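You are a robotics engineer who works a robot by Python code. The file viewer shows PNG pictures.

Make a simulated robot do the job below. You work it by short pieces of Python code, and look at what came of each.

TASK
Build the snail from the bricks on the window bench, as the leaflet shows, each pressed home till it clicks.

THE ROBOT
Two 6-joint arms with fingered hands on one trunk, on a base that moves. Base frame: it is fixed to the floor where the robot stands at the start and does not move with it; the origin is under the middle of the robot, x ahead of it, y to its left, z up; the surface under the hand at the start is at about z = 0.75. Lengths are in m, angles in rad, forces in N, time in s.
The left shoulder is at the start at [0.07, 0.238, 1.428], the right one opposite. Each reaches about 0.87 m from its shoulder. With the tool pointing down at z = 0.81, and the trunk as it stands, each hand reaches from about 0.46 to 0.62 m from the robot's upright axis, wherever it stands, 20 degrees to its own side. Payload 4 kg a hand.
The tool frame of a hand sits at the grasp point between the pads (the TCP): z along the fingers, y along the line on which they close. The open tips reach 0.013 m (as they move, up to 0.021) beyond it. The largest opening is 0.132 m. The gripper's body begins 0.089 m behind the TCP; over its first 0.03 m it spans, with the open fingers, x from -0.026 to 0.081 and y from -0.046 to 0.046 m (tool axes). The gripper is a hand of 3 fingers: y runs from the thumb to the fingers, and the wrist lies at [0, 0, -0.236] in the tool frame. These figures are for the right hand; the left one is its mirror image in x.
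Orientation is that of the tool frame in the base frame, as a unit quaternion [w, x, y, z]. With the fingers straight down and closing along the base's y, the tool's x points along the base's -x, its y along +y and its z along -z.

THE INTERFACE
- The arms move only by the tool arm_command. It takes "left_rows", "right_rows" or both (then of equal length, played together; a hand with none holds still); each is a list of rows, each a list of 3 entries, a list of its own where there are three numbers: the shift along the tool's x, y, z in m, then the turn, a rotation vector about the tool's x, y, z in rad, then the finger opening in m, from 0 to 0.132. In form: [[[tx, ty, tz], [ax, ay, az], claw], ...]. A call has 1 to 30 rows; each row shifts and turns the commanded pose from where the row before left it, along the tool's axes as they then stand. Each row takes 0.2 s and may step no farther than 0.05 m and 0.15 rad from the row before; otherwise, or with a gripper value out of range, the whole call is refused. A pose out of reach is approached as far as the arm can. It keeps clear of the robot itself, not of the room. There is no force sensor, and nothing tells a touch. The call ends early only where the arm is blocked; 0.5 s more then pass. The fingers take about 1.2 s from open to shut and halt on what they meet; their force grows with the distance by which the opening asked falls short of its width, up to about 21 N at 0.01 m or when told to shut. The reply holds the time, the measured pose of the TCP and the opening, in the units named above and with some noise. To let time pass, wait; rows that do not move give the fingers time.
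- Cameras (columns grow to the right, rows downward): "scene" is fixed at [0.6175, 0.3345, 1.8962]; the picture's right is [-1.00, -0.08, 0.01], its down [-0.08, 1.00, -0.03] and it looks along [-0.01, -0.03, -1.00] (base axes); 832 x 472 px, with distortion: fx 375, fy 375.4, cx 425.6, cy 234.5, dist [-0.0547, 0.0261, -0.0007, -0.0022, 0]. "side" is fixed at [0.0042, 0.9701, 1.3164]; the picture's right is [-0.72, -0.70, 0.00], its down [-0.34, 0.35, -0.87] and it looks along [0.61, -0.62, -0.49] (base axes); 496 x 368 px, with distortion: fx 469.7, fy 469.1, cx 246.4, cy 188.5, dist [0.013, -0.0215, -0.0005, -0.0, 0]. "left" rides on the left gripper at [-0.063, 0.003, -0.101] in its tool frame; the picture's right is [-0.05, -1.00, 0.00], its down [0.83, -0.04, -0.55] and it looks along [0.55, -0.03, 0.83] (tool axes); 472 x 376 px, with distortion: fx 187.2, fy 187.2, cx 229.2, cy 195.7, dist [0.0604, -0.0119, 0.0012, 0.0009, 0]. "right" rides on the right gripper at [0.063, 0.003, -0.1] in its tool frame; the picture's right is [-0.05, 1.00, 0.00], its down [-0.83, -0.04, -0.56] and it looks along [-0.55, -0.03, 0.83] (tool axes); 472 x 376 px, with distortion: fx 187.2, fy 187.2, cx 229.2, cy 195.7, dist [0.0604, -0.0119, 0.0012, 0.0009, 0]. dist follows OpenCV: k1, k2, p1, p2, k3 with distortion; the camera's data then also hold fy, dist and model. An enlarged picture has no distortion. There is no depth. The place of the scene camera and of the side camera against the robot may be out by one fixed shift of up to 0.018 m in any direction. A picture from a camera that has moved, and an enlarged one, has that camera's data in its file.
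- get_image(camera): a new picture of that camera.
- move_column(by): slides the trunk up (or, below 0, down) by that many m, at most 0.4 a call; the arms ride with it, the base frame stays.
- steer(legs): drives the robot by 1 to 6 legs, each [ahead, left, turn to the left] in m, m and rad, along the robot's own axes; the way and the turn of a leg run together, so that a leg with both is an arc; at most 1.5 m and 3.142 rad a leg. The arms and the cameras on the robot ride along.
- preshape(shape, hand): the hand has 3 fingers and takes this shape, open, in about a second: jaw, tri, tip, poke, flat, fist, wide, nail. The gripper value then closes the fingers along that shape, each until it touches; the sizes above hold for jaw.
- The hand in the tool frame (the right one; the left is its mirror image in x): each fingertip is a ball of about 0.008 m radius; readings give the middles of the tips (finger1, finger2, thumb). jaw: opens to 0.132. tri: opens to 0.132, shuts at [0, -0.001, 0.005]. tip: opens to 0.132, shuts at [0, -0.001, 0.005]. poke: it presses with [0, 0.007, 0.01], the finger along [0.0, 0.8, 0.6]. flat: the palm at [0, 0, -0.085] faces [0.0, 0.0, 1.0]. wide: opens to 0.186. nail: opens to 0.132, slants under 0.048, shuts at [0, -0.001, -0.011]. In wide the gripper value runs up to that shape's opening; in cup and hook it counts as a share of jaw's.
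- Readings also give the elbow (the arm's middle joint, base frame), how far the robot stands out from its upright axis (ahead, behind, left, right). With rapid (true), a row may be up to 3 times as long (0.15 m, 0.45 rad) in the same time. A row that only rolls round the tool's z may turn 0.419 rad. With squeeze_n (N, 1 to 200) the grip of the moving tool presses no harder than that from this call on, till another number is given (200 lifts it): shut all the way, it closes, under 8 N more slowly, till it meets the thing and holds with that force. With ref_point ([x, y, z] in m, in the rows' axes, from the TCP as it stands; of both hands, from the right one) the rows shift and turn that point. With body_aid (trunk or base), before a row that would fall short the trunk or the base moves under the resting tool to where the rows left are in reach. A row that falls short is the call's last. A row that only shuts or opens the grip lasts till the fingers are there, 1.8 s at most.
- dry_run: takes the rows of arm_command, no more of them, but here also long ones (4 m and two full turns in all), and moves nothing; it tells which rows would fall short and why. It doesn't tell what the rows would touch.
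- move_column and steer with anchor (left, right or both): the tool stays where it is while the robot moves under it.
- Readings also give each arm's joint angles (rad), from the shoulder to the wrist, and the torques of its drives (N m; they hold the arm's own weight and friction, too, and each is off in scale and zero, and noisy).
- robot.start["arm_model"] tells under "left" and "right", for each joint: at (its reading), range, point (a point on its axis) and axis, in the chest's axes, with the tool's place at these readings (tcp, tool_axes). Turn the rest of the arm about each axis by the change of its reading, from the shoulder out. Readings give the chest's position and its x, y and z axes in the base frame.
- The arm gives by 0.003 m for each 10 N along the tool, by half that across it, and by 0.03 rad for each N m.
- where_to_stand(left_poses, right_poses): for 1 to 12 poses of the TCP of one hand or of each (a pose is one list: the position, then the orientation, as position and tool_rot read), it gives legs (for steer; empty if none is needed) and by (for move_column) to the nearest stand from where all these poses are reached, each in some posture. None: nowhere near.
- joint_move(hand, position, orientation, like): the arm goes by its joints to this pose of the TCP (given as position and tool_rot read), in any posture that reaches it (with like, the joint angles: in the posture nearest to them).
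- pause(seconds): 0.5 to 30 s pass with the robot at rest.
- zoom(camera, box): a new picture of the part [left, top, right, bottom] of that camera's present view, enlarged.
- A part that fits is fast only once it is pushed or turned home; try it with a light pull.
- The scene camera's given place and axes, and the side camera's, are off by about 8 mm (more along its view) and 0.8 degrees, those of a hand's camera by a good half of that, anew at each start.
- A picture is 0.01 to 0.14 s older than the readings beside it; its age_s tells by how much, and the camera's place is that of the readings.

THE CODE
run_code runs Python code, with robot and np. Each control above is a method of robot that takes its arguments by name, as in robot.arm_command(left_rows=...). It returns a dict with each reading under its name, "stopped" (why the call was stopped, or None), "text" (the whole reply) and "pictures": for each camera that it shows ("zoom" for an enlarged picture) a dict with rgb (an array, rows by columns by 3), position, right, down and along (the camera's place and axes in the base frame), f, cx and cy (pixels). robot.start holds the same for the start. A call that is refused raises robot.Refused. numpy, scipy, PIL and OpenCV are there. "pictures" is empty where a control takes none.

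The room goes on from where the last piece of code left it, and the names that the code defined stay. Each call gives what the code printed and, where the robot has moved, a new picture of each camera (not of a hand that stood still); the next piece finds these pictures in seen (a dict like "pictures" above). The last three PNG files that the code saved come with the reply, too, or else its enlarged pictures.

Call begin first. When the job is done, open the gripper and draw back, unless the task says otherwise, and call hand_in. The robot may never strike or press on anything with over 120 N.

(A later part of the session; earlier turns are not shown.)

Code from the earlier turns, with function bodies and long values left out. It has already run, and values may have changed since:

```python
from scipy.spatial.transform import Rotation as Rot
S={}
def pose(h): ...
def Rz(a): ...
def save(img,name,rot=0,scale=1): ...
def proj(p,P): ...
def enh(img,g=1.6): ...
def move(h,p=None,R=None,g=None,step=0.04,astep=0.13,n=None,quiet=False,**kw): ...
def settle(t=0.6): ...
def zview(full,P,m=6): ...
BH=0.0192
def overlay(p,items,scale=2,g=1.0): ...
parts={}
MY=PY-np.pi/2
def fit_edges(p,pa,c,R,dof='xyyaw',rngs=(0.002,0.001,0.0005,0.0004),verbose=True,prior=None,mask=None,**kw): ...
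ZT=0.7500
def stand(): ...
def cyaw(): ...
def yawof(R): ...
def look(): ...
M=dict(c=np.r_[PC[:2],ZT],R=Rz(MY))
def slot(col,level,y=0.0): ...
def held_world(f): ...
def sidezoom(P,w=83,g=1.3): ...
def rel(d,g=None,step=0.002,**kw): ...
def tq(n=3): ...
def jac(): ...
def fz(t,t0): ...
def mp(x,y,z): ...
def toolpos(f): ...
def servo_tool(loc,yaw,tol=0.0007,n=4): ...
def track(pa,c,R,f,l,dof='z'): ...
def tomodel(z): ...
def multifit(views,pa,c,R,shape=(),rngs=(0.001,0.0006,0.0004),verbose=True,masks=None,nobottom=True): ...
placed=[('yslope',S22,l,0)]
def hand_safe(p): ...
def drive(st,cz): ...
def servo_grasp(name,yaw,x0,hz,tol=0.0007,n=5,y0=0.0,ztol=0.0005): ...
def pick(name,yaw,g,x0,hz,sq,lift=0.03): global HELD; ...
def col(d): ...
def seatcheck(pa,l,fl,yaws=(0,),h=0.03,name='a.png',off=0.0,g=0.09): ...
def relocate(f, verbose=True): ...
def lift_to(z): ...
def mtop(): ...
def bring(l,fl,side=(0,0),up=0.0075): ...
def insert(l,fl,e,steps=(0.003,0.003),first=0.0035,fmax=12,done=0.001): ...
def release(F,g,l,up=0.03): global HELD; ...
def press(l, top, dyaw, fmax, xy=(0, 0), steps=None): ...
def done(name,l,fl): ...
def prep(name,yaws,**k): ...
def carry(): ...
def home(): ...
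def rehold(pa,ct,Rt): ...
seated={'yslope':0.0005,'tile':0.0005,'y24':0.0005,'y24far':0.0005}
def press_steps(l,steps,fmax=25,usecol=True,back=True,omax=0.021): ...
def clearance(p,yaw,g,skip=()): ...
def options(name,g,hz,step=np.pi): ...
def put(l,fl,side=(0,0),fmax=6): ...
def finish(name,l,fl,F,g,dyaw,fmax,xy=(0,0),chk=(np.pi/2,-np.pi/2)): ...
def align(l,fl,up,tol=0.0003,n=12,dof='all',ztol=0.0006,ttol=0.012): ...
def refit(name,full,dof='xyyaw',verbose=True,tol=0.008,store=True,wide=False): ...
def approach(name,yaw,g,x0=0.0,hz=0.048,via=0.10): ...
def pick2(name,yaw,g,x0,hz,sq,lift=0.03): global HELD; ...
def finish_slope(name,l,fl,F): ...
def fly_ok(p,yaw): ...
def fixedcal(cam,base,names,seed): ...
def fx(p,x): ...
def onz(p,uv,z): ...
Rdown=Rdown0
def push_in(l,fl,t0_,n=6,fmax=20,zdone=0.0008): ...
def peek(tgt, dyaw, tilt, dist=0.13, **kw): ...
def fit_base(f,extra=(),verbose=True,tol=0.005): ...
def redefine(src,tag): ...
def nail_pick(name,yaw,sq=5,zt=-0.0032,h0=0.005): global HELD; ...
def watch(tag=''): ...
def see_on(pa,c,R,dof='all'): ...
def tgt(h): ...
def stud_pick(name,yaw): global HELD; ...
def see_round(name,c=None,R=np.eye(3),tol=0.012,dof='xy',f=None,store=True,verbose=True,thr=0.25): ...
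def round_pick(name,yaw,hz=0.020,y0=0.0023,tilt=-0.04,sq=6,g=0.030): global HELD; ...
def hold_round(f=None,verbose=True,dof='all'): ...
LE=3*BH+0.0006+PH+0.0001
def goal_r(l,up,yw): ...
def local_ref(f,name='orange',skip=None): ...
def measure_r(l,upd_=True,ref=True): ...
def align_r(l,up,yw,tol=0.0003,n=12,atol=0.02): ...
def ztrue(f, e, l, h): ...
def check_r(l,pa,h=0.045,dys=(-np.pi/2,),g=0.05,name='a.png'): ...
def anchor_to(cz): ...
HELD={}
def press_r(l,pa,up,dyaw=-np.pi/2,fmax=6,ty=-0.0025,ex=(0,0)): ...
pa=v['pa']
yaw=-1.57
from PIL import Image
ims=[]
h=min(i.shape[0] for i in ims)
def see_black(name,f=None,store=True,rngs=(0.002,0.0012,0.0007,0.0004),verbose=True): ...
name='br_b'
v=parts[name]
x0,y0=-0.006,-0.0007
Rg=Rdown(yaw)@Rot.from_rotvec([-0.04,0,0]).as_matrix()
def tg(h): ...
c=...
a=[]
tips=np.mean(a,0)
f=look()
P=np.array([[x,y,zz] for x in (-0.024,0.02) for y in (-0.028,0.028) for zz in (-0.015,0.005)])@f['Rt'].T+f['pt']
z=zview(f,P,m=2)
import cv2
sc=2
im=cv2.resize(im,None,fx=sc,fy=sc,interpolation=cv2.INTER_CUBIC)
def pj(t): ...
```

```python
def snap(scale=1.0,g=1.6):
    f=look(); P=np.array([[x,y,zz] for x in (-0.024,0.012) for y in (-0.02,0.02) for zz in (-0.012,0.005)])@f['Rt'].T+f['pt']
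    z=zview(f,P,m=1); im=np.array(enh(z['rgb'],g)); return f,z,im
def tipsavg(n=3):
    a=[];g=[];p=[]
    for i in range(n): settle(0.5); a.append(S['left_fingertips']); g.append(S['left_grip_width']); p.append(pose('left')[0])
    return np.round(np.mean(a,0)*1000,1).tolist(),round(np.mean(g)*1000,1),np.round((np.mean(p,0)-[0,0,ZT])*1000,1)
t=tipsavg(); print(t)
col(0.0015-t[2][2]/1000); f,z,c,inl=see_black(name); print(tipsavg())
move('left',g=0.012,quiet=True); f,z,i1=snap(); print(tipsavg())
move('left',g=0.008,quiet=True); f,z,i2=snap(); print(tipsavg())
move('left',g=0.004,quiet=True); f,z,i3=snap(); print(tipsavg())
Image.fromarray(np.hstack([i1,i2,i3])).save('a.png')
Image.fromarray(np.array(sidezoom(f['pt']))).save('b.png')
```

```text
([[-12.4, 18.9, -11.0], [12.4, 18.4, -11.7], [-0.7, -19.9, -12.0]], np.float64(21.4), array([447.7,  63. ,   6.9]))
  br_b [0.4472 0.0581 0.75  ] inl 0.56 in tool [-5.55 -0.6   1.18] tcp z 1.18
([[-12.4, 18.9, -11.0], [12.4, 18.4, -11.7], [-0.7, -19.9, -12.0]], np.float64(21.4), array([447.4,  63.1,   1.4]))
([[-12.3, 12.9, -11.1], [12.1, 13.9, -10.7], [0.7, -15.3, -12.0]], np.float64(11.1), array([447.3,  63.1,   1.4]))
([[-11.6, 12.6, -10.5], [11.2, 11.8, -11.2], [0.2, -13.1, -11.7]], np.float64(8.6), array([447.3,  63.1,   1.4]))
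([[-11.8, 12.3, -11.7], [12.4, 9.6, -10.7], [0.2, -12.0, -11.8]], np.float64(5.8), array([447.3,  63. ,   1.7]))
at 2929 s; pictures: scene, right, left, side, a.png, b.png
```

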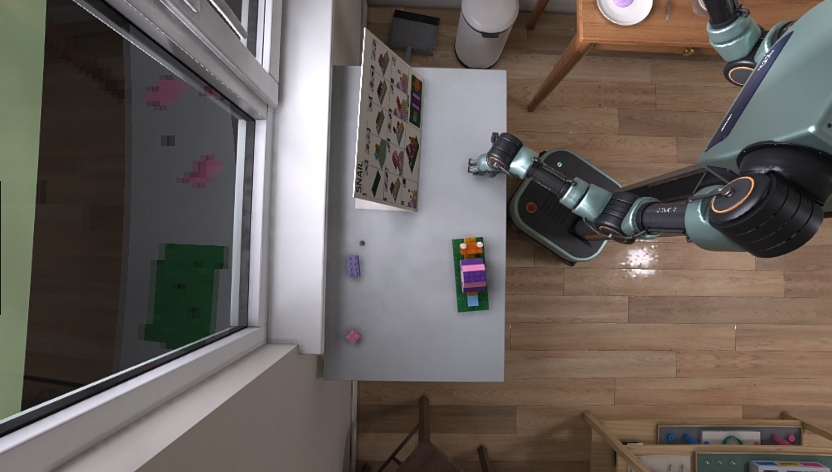

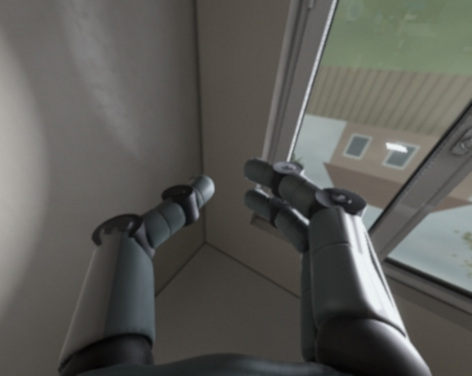

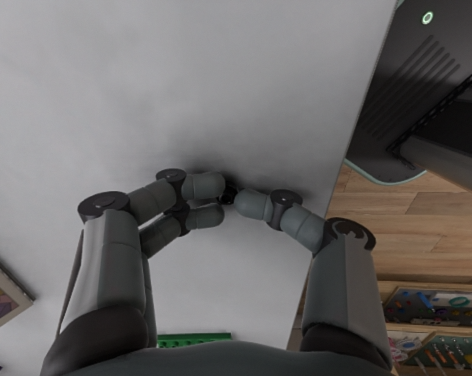

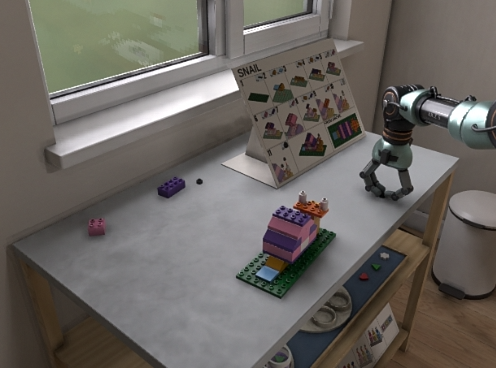

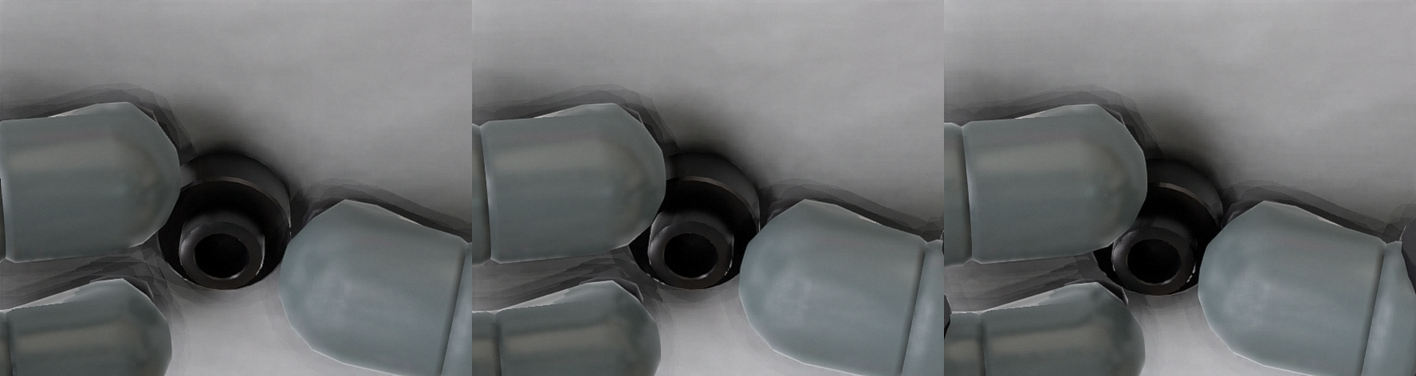

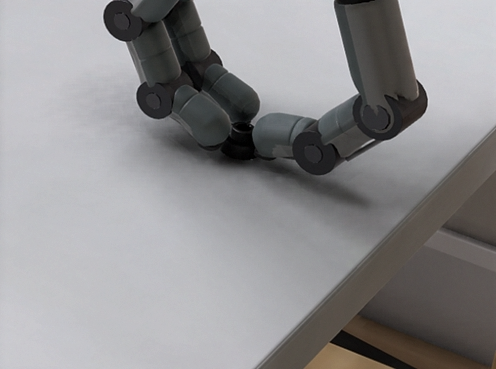

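```python
def hold_black(f=None,verbose=True,dof='xy',rngs=(0.0015,0.001,0.0006,0.0004),upd_=False):
    f=f or look(); pa,c,R=held_world(f); H=pa.hull(); z=zview(f,H@R.T+c,m=14)
    c2,R2,inl=fit_edges(z,pa,c,R,dof,rngs=rngs,verbose=False)
    a=R2[:,2]; R2=Rot.align_vectors([a],[R[:,2]])[0].as_matrix()@R
    if verbose: print('  held',np.round(f['Rt'].T@(c2-f['pt'])*1000,2),'z %.1f'%((c2[2]-ZT)*1000),'axis',np.round(Rz(cyaw()).T@a,3)[:2],'inl %.2f'%inl,'grip',S['left_grip_width'],S['left_fingertips'])
    if upd_ and inl>0.4: HELD.update(ct=f['Rt'].T@(c2-f['pt']),Rt=f['Rt'].T@R2)
    return f,z,c2,R2,inl
f,z,c,inl=see_black(name,rngs=(0.003,0.002,0.001,0.0005)); i1=overlay(z,[(pa,c,np.eye(3))],scale=1.1)
HELD=dict(name=name,pa=pa,ct=f['Rt'].T@(c-f['pt']),Rt=f['Rt'].T@Rz(yaw))
f,z,j1=snap()
col(0.004); f,z,c,R,inl=hold_black(); f,z,j2=snap()
col(0.004); f,z,c,R,inl=hold_black(); i2=overlay(z,[(pa,c,R)],scale=1.1); f,z,j3=snap()
Image.fromarray(np.hstack([j1,j2,j3])).save('a.png'); save(np.hstack([i1,i2]),'c.png')
Image.fromarray(np.array(sidezoom(f['pt']))).save('b.png')
```

```text
br_b [0.4501 0.0592 0.75  ] inl 0.44 in tool [-4.85  2.11  1.28] tcp z 1.17
  held [-5.21  2.06  1.28] z 4.1 axis [0.008 0.   ] inl 0.43 grip 0.0054 [[-0.0118, 0.0123, -0.0117], [0.0124, 0.0096, -0.0107], [0.0002, -0.012, -0.0118]]
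  held [-5.1   1.7   1.26] z 8.4 axis [0.008 0.   ] inl 0.44 grip 0.0054 [[-0.0118, 0.0123, -0.0117], [0.0124, 0.0096, -0.0107], [0.0002, -0.012, -0.0118]]
at 2933 s; pictures: scene, right, left, side, a.png, c.png, b.png
```

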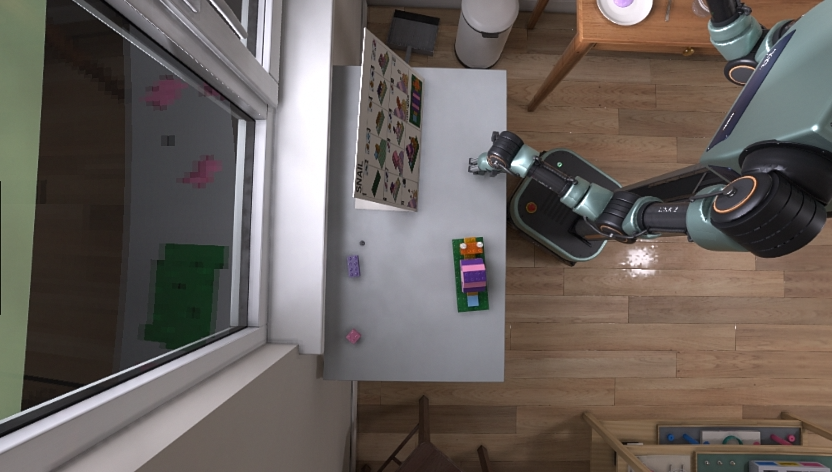

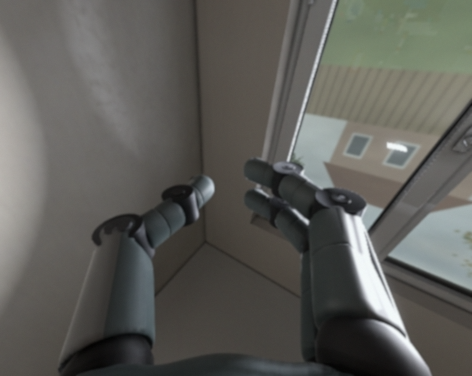

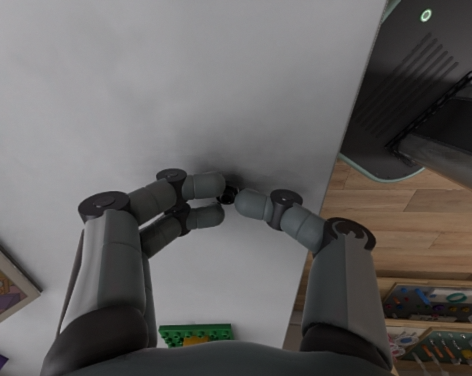

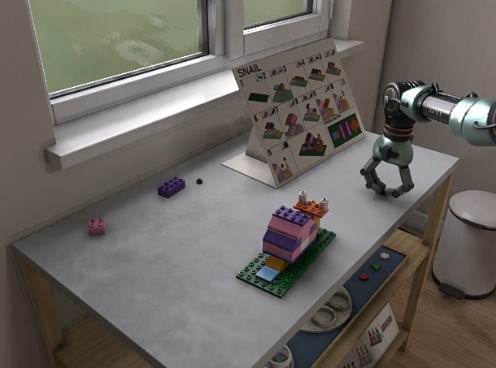

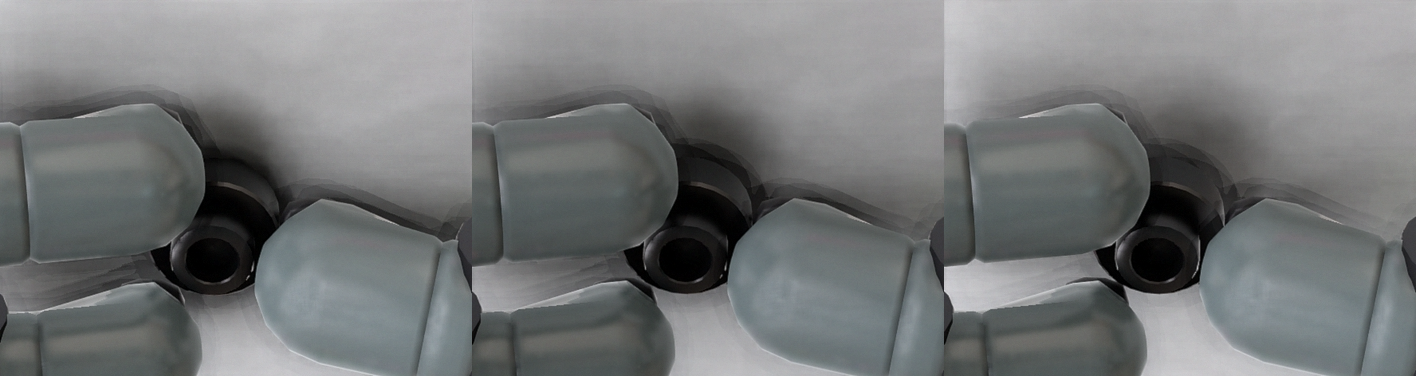

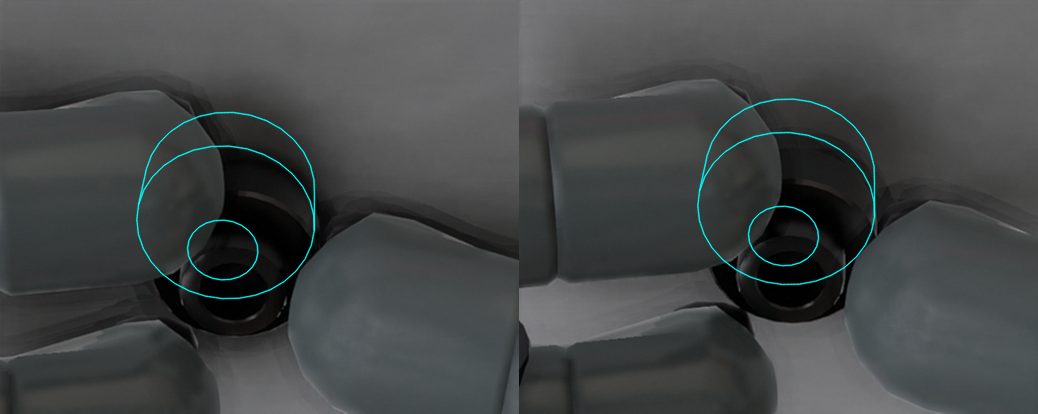

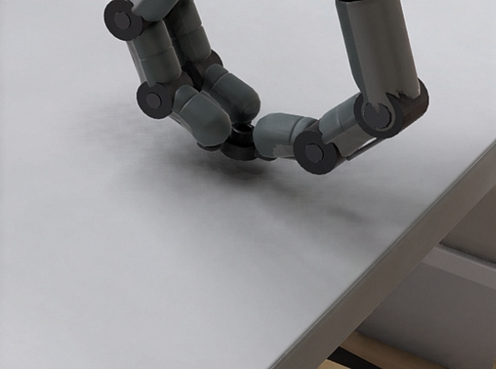

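```python
HELD['ct']=np.array([-0.0012,0.0015,0.00128])
f,z,c,R,inl=hold_black(rngs=(0.001,0.0006,0.0004))
ze=dict(z); ze['rgb']=np.array(enh(z['rgb'],2.0))
save(np.hstack([overlay(ze,[(pa,c,R)],scale=1.6),overlay(ze,[],scale=1.6)]),'a.png')
```

```text
    for it,tl in enumerate((tol,0.003,0.0012,0.0008)):
        obs=[]
        for g_,z in Z.items():
          for k in np.unique(lev[grp==g_]):
            pts=L[(lev==k)&(grp==g_)]; mid=(pts.max(0)+pts.min(0))/2; ex=pts.max(0)-pts.min(0)+0.014+2*tl
            P,pk,img=studs(z,c+R@mid,R,ex[0],ex[1],thr=0.4,res=0.00015)
            if len(P)==0: continue
            u=proj(z,P); mg=0.004*z['f']/np.mean((P-z['position'])@z['along']); P=P[(u[:,0]>mg)&(u[:,0]<472-mg)&(u[:,1]>mg)&(u[:,1]<376-mg)]
            if len(P)==0: continue
            D=np.linalg.norm((pts@R.T+c)[:,None]-P[None],axis=2); m=D.min(1)<tl
            if FB.get('dbg'): print(it,g_,k,len(pts),len(P),np.round(D.min(1)*1000,1))
            if m.any(): obs.append((z,pts[m],norm_uv(z,P[D.argmin(1)[m]])))
        nA=sum(len(o[1]) for o in obs); free=[0,1,2,5] if it==0 else list(range(6))
  held [-0.61  0.91  1.26] z 8.4 axis [0.008 0.   ] inl 0.74 grip 0.0054 [[-0.0118, 0.0123, -0.0117], [0.0124, 0.0096, -0.0107], [0.0002, -0.012, -0.0118]]
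at 2934 s; pictures: scene, side, a.png
```

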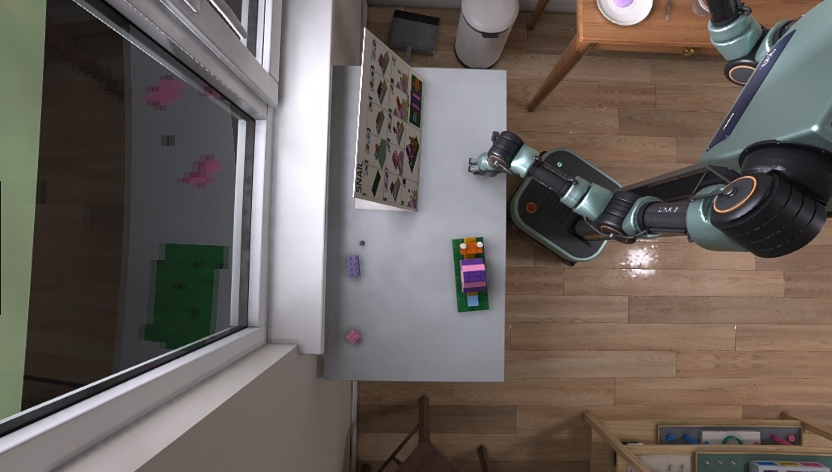

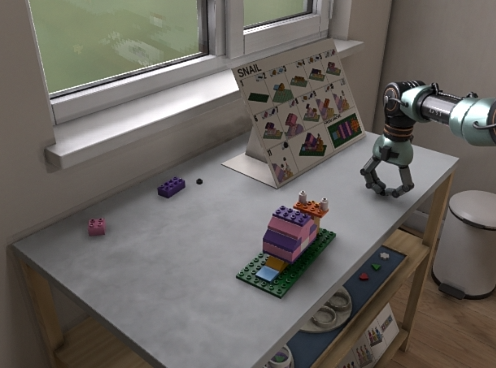

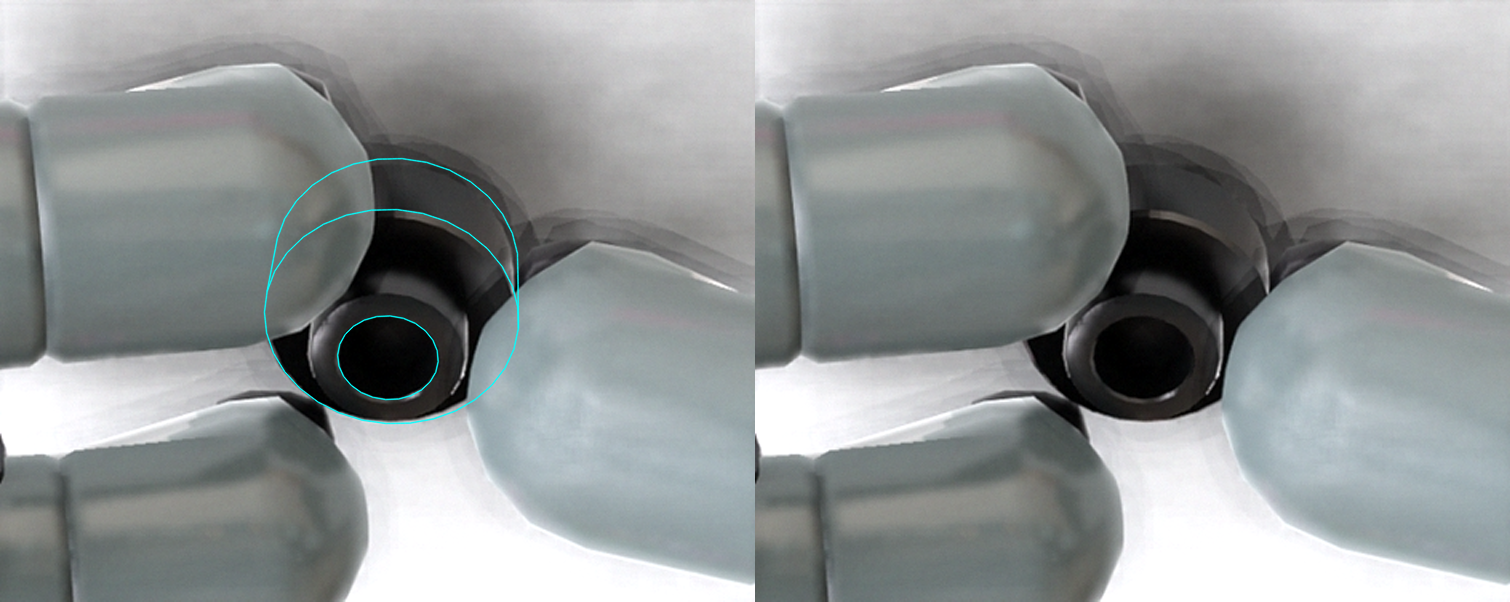

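```python
f,z,c,R,inl=hold_black(rngs=(0.0008,0.0005,0.0004),upd_=True)
def ov(z,c,R,s=0.8): return overlay(z,[(HELD['pa'],c,R)],scale=s,g=2.0)
ims=[ov(z,c,R)]
for d in ([0.02,0.01,-0.002],[0.02,0.03,0],[0.0,0.05,0]):
    rel(d,step=0.01); f,z,c,R,inl=hold_black(rngs=(0.001,0.0006,0.0004),upd_=True); ims.append(ov(z,c,R))
    if inl<0.45: break
save(np.hstack(ims),'a.png')
Image.fromarray(np.array(sidezoom(f['pt']))).save('b.png')
```

```text
held [-0.62  0.91  1.26] z 8.4 axis [0.008 0.   ] inl 0.77 grip 0.0054 [[-0.0118, 0.0123, -0.0117], [0.0124, 0.0096, -0.0107], [0.0002, -0.012, -0.0118]]
  held [-0.64  0.92  1.26] z 5.4 axis [0.008 0.001] inl 0.74 grip 0.0054 [[-0.0118, 0.0123, -0.0117], [0.0124, 0.0096, -0.0107], [0.0002, -0.012, -0.0118]]
  held [-0.61  0.95  1.26] z 5.9 axis [0.009 0.   ] inl 0.74 grip 0.0054 [[-0.0118, 0.0123, -0.0117], [0.0124, 0.0096, -0.0107], [0.0002, -0.012, -0.0118]]
  held [-0.61  0.93  1.26] z 6.0 axis [ 0.009 -0.   ] inl 0.71 grip 0.0054 [[-0.0118, 0.0123, -0.0117], [0.0124, 0.0096, -0.0107], [0.0002, -0.012, -0.0118]]
at 2940 s; pictures: scene, left, side, a.png, b.png
```

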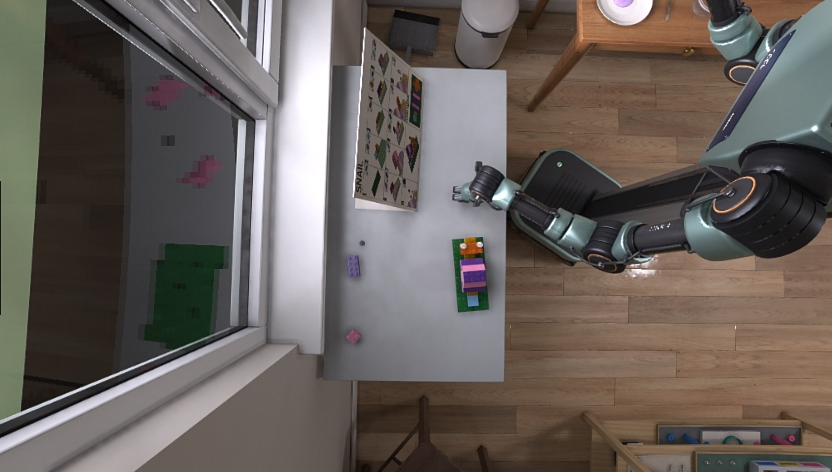

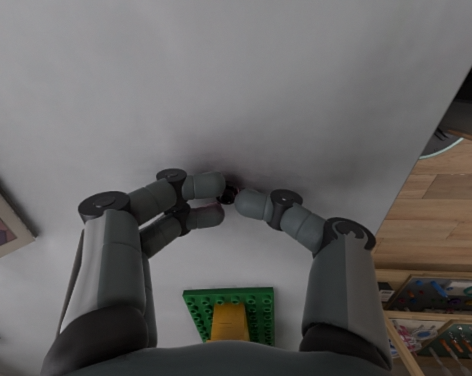

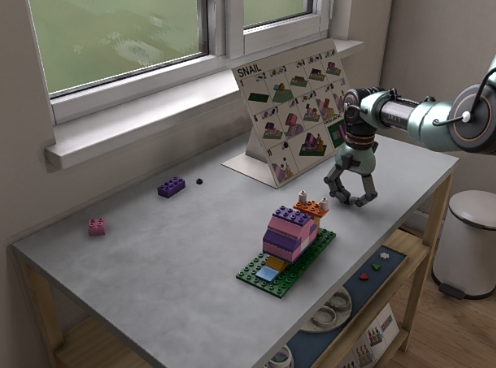

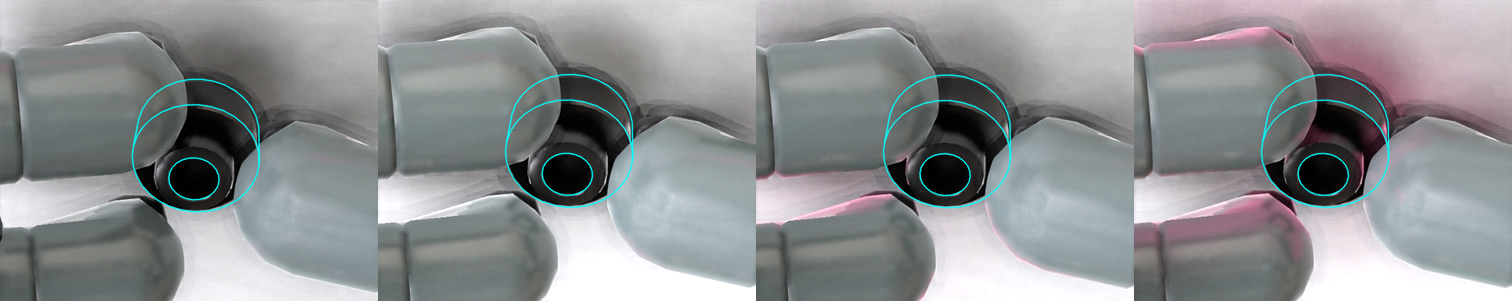

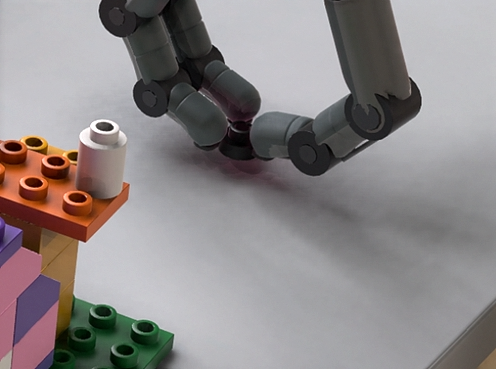

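```python
for n,pa_,l_,fl_ in placed:
    H=pa_.hull(); print(n,np.round(l_*1000,1),fl_,np.round((H.max(0)-H.min(0))*1000,1))
print(stand(),S['chest position'],S['left_joint angles'],cyaw())
```

```text
yslope [-48.    0.    6.4] 0 [31.6 31.6 23.4]
tile [-80.    0.    6.4] 0 [31.6 31.6 10.6]
y24 [0.  0.  6.4] 0 [63.6 31.6 23.4]
y24far [64.   0.   6.4] 0 [63.6 31.6 23.4]
p46 [ 0.   0.  26.1] 0 [95.6 63.6 10.6]
y22 [80.   0.  26.1] 0 [31.6 31.6 23.4]
pink_a [-32.    0.   32.5] 0 [31.6 63.6 23.4]
white [ 0.   0.  32.5] 0 [31.6 63.6 23.4]
pink_c [32.   0.  32.5] 0 [31.6 63.6 23.4]
pink_b [ 0.   0.  51.9] 0 [31.6 63.6 23.4]
pslope_a [-32.    0.   51.9] 0 [31.6 63.6 23.4]
pslope_b [32.   0.  51.9] 1 [31.6 63.6 23.4]
kslope_a [-16.    0.   71.3] 0 [31.6 63.6 23.4]
kslope_b [16.   0.  71.3] 1 [31.6 63.6 23.4]
y23 [88.   0.  45.7] 0 [47.6 31.6 23.4]
p24 [ 0.   0.  90.7] 0 [31.6 63.6 10.6]
orange [80.   0.  64.8] 0 [31.6 63.6 10.6]
wr_b [88.  24.  71.1] 0 [15.6 15.6 23.4]
wr_a [ 88.  -24.   71.1] 0 [15.6 15.6 23.4]
(-0.0384, 0.0569, -0.491) [-0.0365, 0.0545, 1.3898] [0.005, 0.225, 0.0, 1.388, 0.208, -1.361, 0.457] -1.572067773200552
at 2940 s; pictures: none, as the robot has not moved
```

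```python
print({k:round(x*1000,2) for k,x in seated.items()}, LE, slot(12,LE+BH,-0.024))
yw=MY-np.pi/2
Rg2=Rdown(yw)@Rot.from_rotvec([-0.04,0,0]).as_matrix()
r=move('left',[0.50,0.18,0.7575],Rg2,step=0.01,astep=0.09)
f,z,c,R,inl=hold_black(rngs=(0.001,0.0006,0.0004),upd_=True)
print(S['left_joint angles'])
save(ov(z,c,R,1.2),'a.png')
```

```text
{'yslope': 0.5, 'tile': 0.5, 'y24': 0.5, 'y24far': 0.5, 'p46': 0.0, 'y22': 0.4, 'pink_a': 0.1, 'white': 0.2, 'pink_c': 0.3, 'pink_b': 0.1, 'pslope_a': 0.2, 'pslope_b': 0.2, 'kslope_a': 0.0, 'kslope_b': 0.2, 'y23': -0.2, 'p24': -0.4, 'orange': -0.2, 'wr_b': 0.1, 'wr_a': 0.0} 0.06470000000000001 [ 0.088  -0.024   0.0903]
left at [0.5029 0.1813 0.756 ] err mm [ 2.9  1.3 -1.5] rot err [-0.003  0.007 -0.   ] grip 0.0053 t 2943.3
  held [-0.36  0.95  1.26] z 5.1 axis [-0.004 -0.   ] inl 0.59 grip 0.0053 [[-0.0118, 0.0123, -0.0117], [0.0124, 0.0096, -0.0107], [0.0002, -0.012, -0.0118]]
[0.031, 0.323, 0.0, 1.318, 0.372, -1.344, -0.997]
at 2944 s; pictures: scene, left, side, a.png
```

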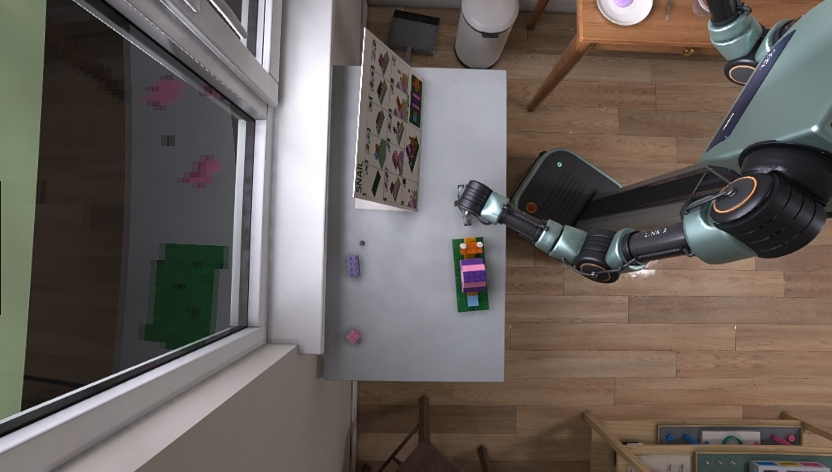

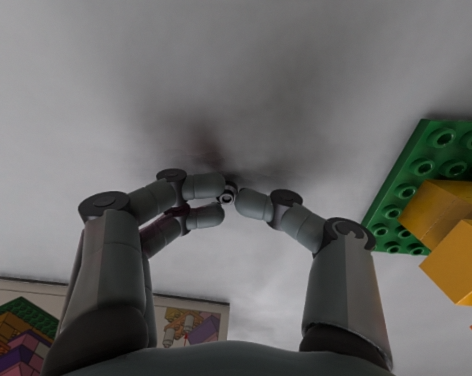

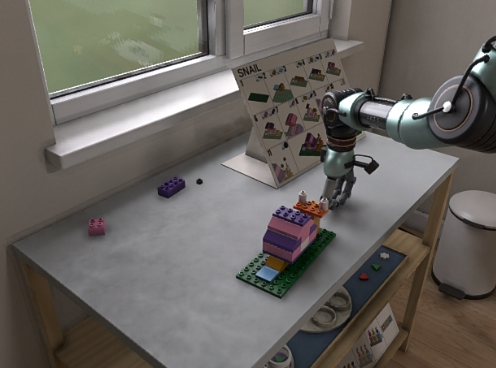

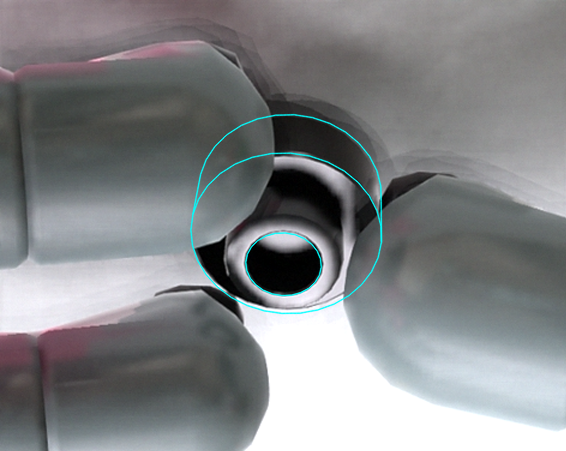

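```python
HELD['ct']=np.array([-0.00060,0.00093,0.00126])
def measure_b(l,ref=True):
    f=look(); zb_=fit_base(f,[held_world(f)],verbose=False); d=local_ref(f) if ref else np.zeros(3)
    f,z,c2,R2,inl=hold_black(f,verbose=False,rngs=(0.001,0.0006,0.0004)); pa_,c,R=held_world(f)
    e=M['R'].T@(c-M['c'])-l-d; a=M['R'].T@R[:,2]; sl=f['Rt'].T@(c2-c)
    print('  part vs slot mm',np.round(e*1000,2),'axis',np.round(a[:2],3),'inl %.2f'%inl,'slip',np.round(sl[:2]*1000,2),'ref',np.round(d[:2]*1000,2),'grip',S['left_grip_width'])
    assert inl>0.35 and np.abs(sl).max()<0.0008 and S['left_grip_width']>0.0046,'grip changed'
    return f,z,zb_,e,a
def align_b(l,up,yw,tol=0.0003,n=10,atol=0.02):
    for i in range(n):
        f,z,zb_,e,a=measure_b(l)
        if np.abs(e[:2]).max()<tol and abs(e[2]-up)<0.0015 and np.abs(a[:2]).max()<atol: break
        if i==n-1: break
        if np.abs(a[:2]).max()>=atol: p_,R_=goal_r(l,up,yw); move('left',p_,R_,step=0.008,quiet=True)
        else:
            d=-(e-[0,0,up]); rel(M['R']@d*(1.0 if np.abs(d).max()>0.0015 or i==0 else 0.6),step=0.008)
    return f,z,zb_,e,a
l=slot(12,LE+BH,-0.024)
move('left',[0.50,0.19,0.862],step=0.015,quiet=True)
p_,R_=goal_r(l,0.020,yw); move('left',p_,R_,step=0.015,quiet=True)
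f,z,zb_,e,a=measure_b(l)
p_,R_=goal_r(l,0.009,yw); move('left',p_,R_,step=0.008,quiet=True)
f,z,zb_,e,a=align_b(l,0.008,yw)
pa_,c,R=held_world(f)
wr=[p for p in placed if p[0]=='wr_a'][0]
z2=zview(f,np.vstack([pa.hull()@R.T+c,wr[1].hull()@M['R'].T+mp(*wr[2])]),m=10)
save(np.hstack([overlay(z2,[(pa,c,R),(wr[1],mp(*wr[2]),M['R'],(255,0,0))],scale=1.5,g=1.3),overlay(z2,[],scale=1.5,g=1.3)]),'a.png')
Image.fromarray(np.array(sidezoom(f['pt']))).save('b.png')
```

```text
part vs slot mm [-0.09  1.25 21.08] axis [-0.004  0.001] inl 0.59 slip [0.28 0.03] ref [-0.04  0.1 ] grip 0.0053
  part vs slot mm [0.56 0.3  8.54] axis [ 0.004 -0.006] inl 0.65 slip [0.27 0.03] ref [-0.07  0.13] grip 0.0053
  part vs slot mm [-0.82 -0.18  8.1 ] axis [ 0.004 -0.006] inl 0.68 slip [0.3  0.04] ref [-0.07  0.12] grip 0.0053
  part vs slot mm [-0.74 -0.23  8.1 ] axis [ 0.004 -0.006] inl 0.68 slip [0.3  0.04] ref [-0.04  0.14] grip 0.0053
  part vs slot mm [0.26 0.03 7.79] axis [ 0.004 -0.006] inl 0.65 slip [0.29 0.03] ref [-0.06  0.12] grip 0.0053
at 2953 s; pictures: scene, left, side, a.png, b.png
```

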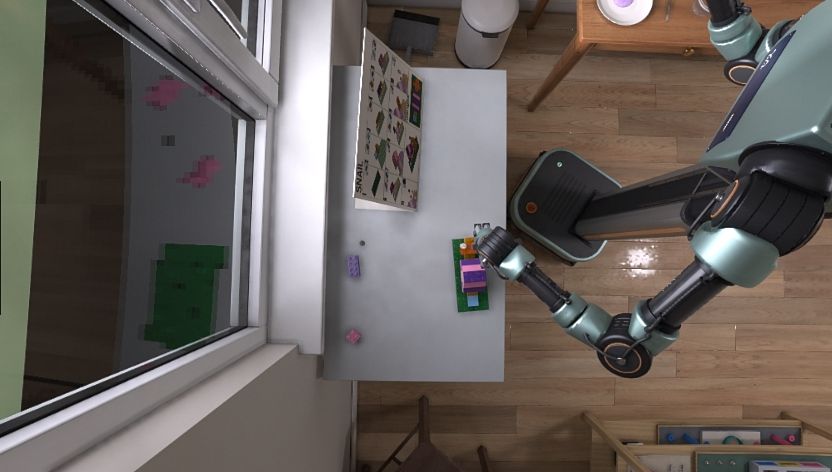

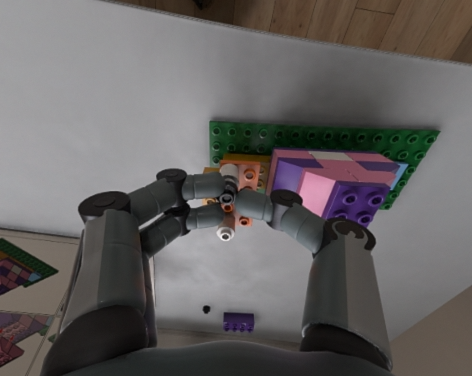

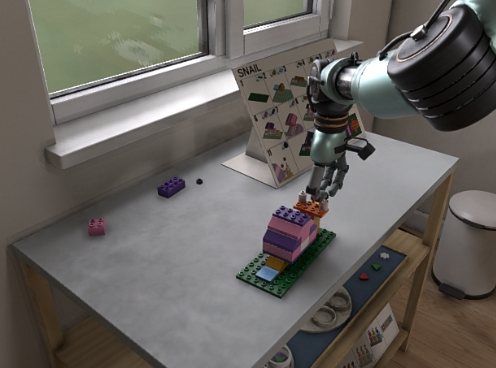

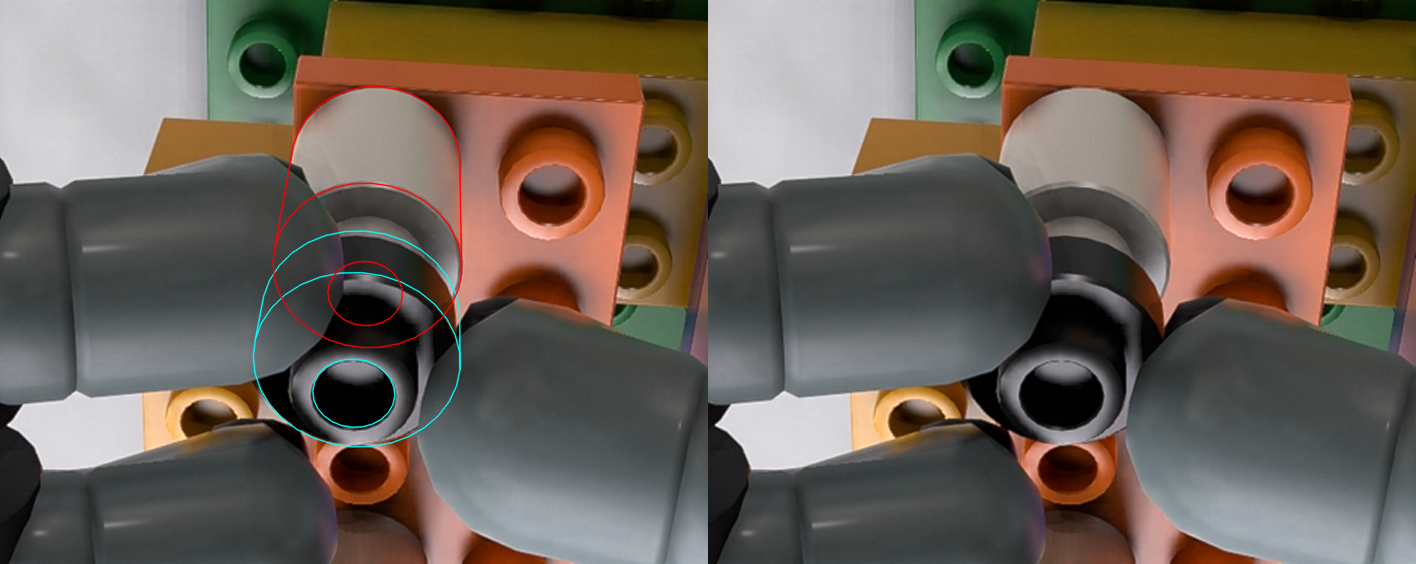

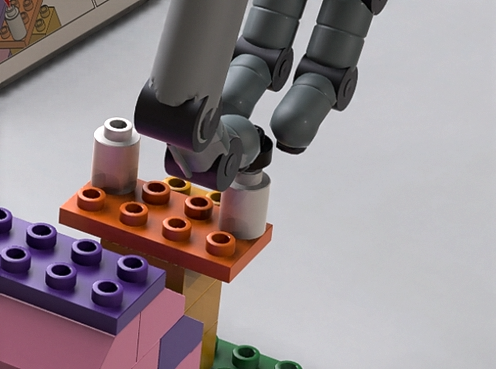

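```python
def step_b(d,t0,l):
    col(-d); f=look(); fit_base(f,[held_world(f)],verbose=False); dl=local_ref(f)
    f,z,c2,R2,inl=hold_black(f,verbose=False,rngs=(0.0012,0.0008,0.0004)); pa_,c,R=held_world(f)
    e=M['R'].T@(c-M['c'])-l-dl; sl=f['Rt'].T@(c2-c)
    print('  part(if no slip)',np.round(e*1000,2),'slip',np.round(sl[:2]*1000,2),'inl %.2f'%inl,'F %.1f'%fz(tq(2),t0),'grip',S['left_grip_width'],S['left_fingertips'])
    return f,z,c,R,e,sl
t0=tq(2); ims=[]
for d in (0.003,0.0015,0.001,0.001):
    f,z,c,R,e,sl=step_b(d,t0,l); ims.append(overlay(z,[(pa,c,R)],scale=0.85,g=1.5))
    if np.abs(sl[:2]).max()>0.0008: break
save(np.hstack(ims),'a.png')
Image.fromarray(np.array(sidezoom(f['pt']))).save('b.png')
```

```text
part(if no slip) [-0.08 -0.08  4.54] slip [0.26 0.07] inl 0.65 F -0.2 grip 0.0054 [[-0.0118, 0.0123, -0.0117], [0.0124, 0.0096, -0.0107], [0.0002, -0.012, -0.0118]]
  part(if no slip) [-0.04 -0.56  3.66] slip [0.29 0.06] inl 0.68 F 1.9 grip 0.0053 [[-0.0118, 0.0123, -0.0117], [0.0124, 0.0096, -0.0107], [0.0002, -0.012, -0.0118]]
  part(if no slip) [ 0.06 -0.65  3.12] slip [ 0.4 -0.3] inl 0.62 F 2.4 grip 0.0055 [[-0.0118, 0.0123, -0.0117], [0.0124, 0.0096, -0.0107], [0.0002, -0.012, -0.0118]]
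  part(if no slip) [ 0.12 -0.72  2.36] slip [ 0.46 -0.55] inl 0.87 F 2.9 grip 0.0057 [[-0.0122, 0.0104, -0.0107], [0.0124, 0.0096, -0.0107], [0.0002, -0.012, -0.0118]]
at 2962 s; pictures: scene, right, left, side, a.png, b.png
```

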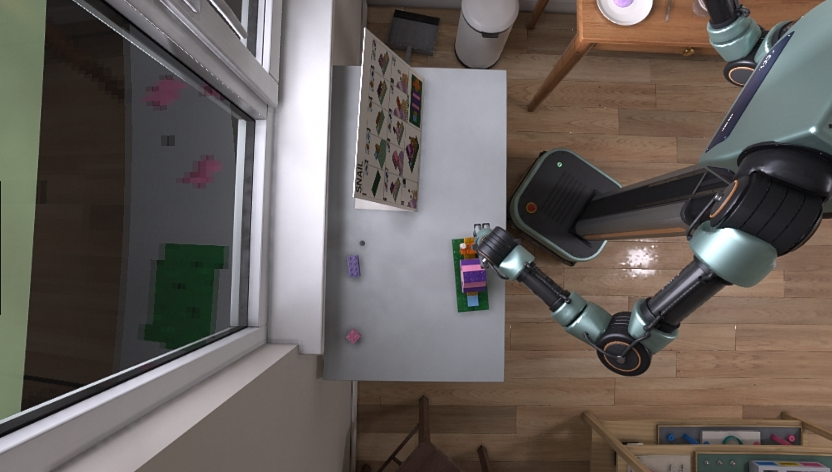

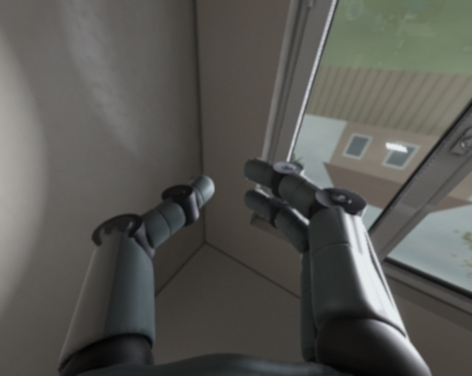

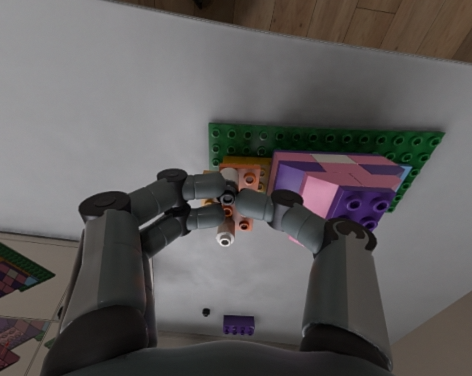

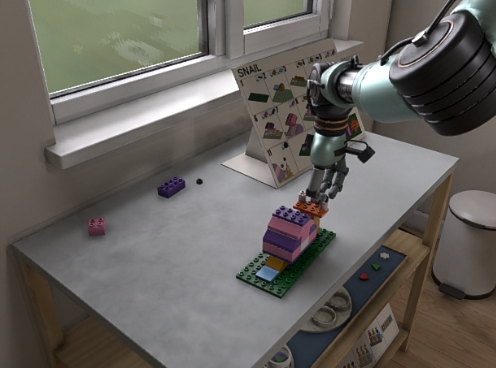

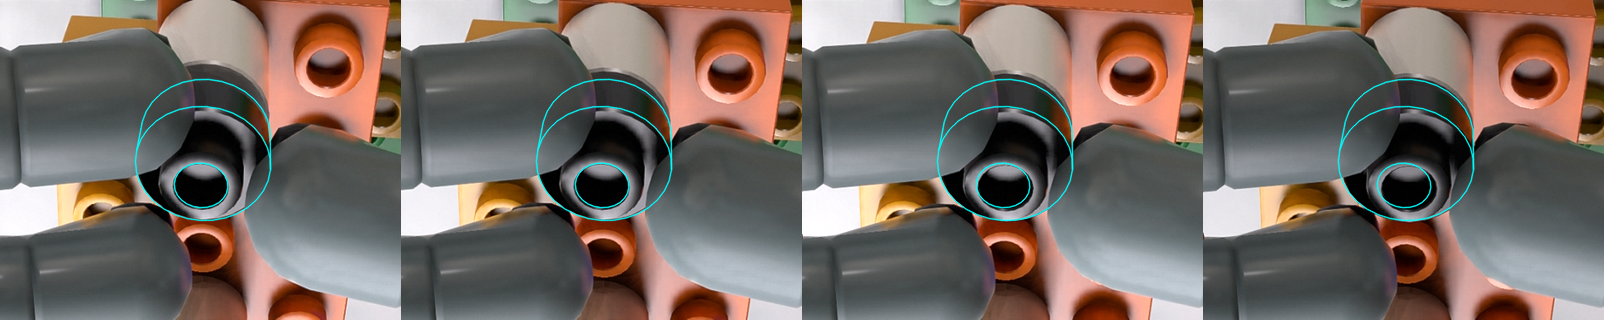

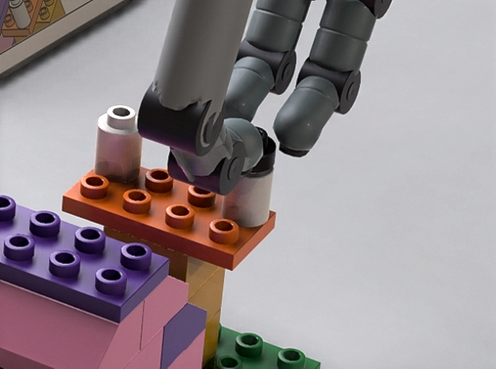

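```python
ims=[]
for d in (0.001,0.001,0.001):
    f,z,c,R,e,sl=step_b(d,t0,l); ims.append(overlay(z,[(pa,c,R)],scale=1.1,g=1.5))
    if np.abs(sl[:2]).max()>0.0014 or fz(tq(1),t0)>6: break
save(np.hstack(ims),'a.png')
Image.fromarray(np.array(sidezoom(f['pt']))).save('b.png')
```

```text
part(if no slip) [ 0.11 -0.67  1.41] slip [ 0.4  -0.55] inl 0.87 F 2.8 grip 0.0057 [[-0.0122, 0.0104, -0.0107], [0.0124, 0.0096, -0.0107], [0.0002, -0.012, -0.0118]]
  part(if no slip) [ 0.19 -0.69  0.31] slip [ 0.64 -0.33] inl 0.74 F 3.5 grip 0.006 [[-0.0115, 0.011, -0.011], [0.0124, 0.0096, -0.0107], [0.0002, -0.012, -0.0118]]
  part(if no slip) [ 0.12 -0.66  0.05] slip [ 0.62 -0.15] inl 0.72 F 3.9 grip 0.0058 [[-0.0115, 0.011, -0.011], [0.0124, 0.0096, -0.0107], [0.0002, -0.012, -0.0118]]
at 2970 s; pictures: scene, side, a.png, b.png
```

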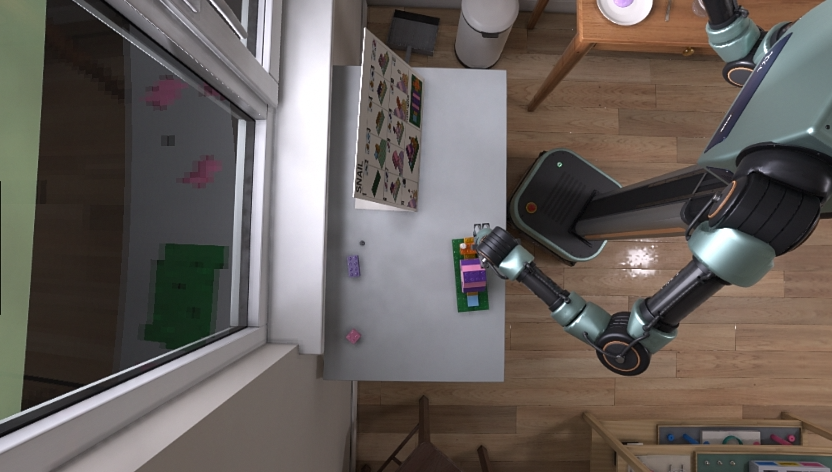

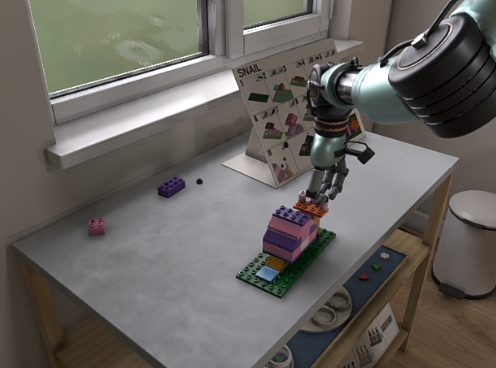

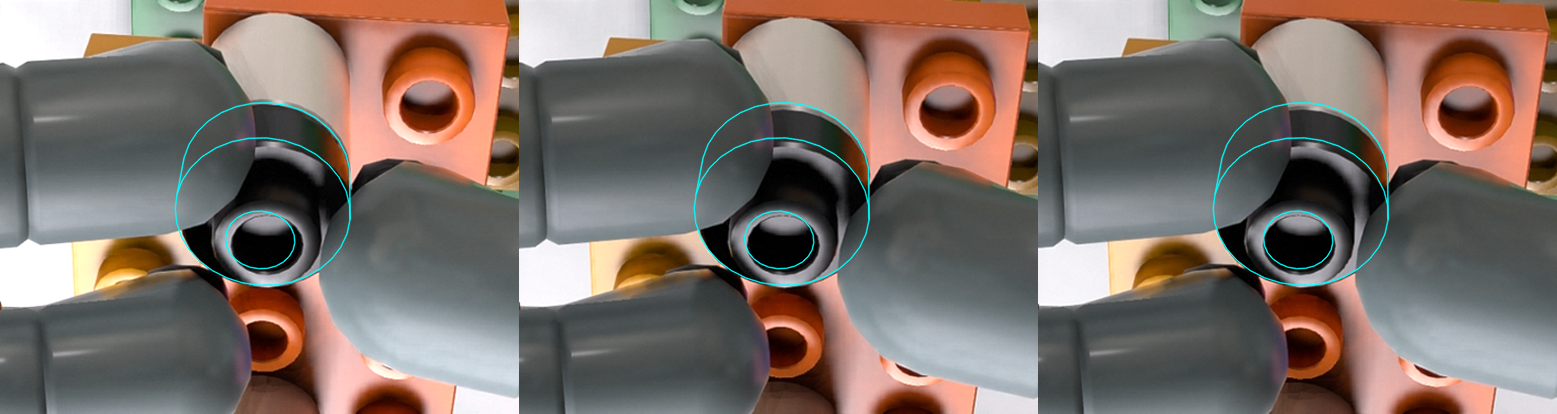

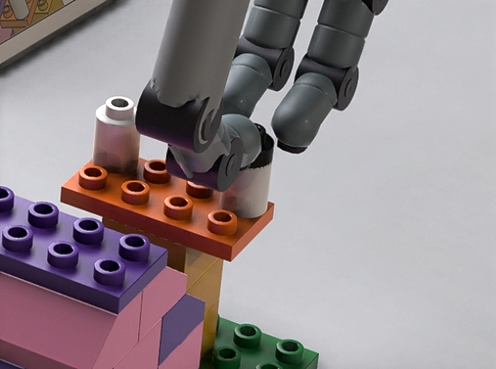

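```python
col(0.0015); move('left',g=0.012,quiet=True); settle(0.5); move('left',g=0.024,quiet=True); settle(0.5)
col(0.006); HELD=None; done('br_b',l,0)
rel([0,0,0.02],step=0.01)
def check_b(l,pa,f=None):
    f=f or look(); fit_base(f,verbose=False); dl=local_ref(f); c=mp(*(l+dl))
    z=zview(f,np.vstack([pa.hull(),pa.hull()-[0,0,BH]])@M['R'].T+c,m=10)
    c2,R2,inl=fit_edges(z,pa,c,M['R'],'z',rngs=(0.001,0.0007,0.0004),verbose=False)
    print('  z by edges %.2f'%((M['R'].T@(c2-c))[2]*1000),'inl %.2f'%inl)
    return f,z,c
f,z,c=check_b(l,pa)
save(np.hstack([overlay(z,[(pa,c,M['R'])],scale=1.5,g=1.4),overlay(z,[],scale=1.5,g=1.4)]),'a.png')
Image.fromarray(np.array(sidezoom(mp(*l)))).resize((992,738),Image.BICUBIC).save('b.png')
print(M['c'],yawof(M['R']))
```

```text
z by edges -0.03 inl 0.75
[0.4633 0.387  0.7493] -1.391707981523881
at 2975 s; pictures: scene, right, left, side, a.png, b.png
```

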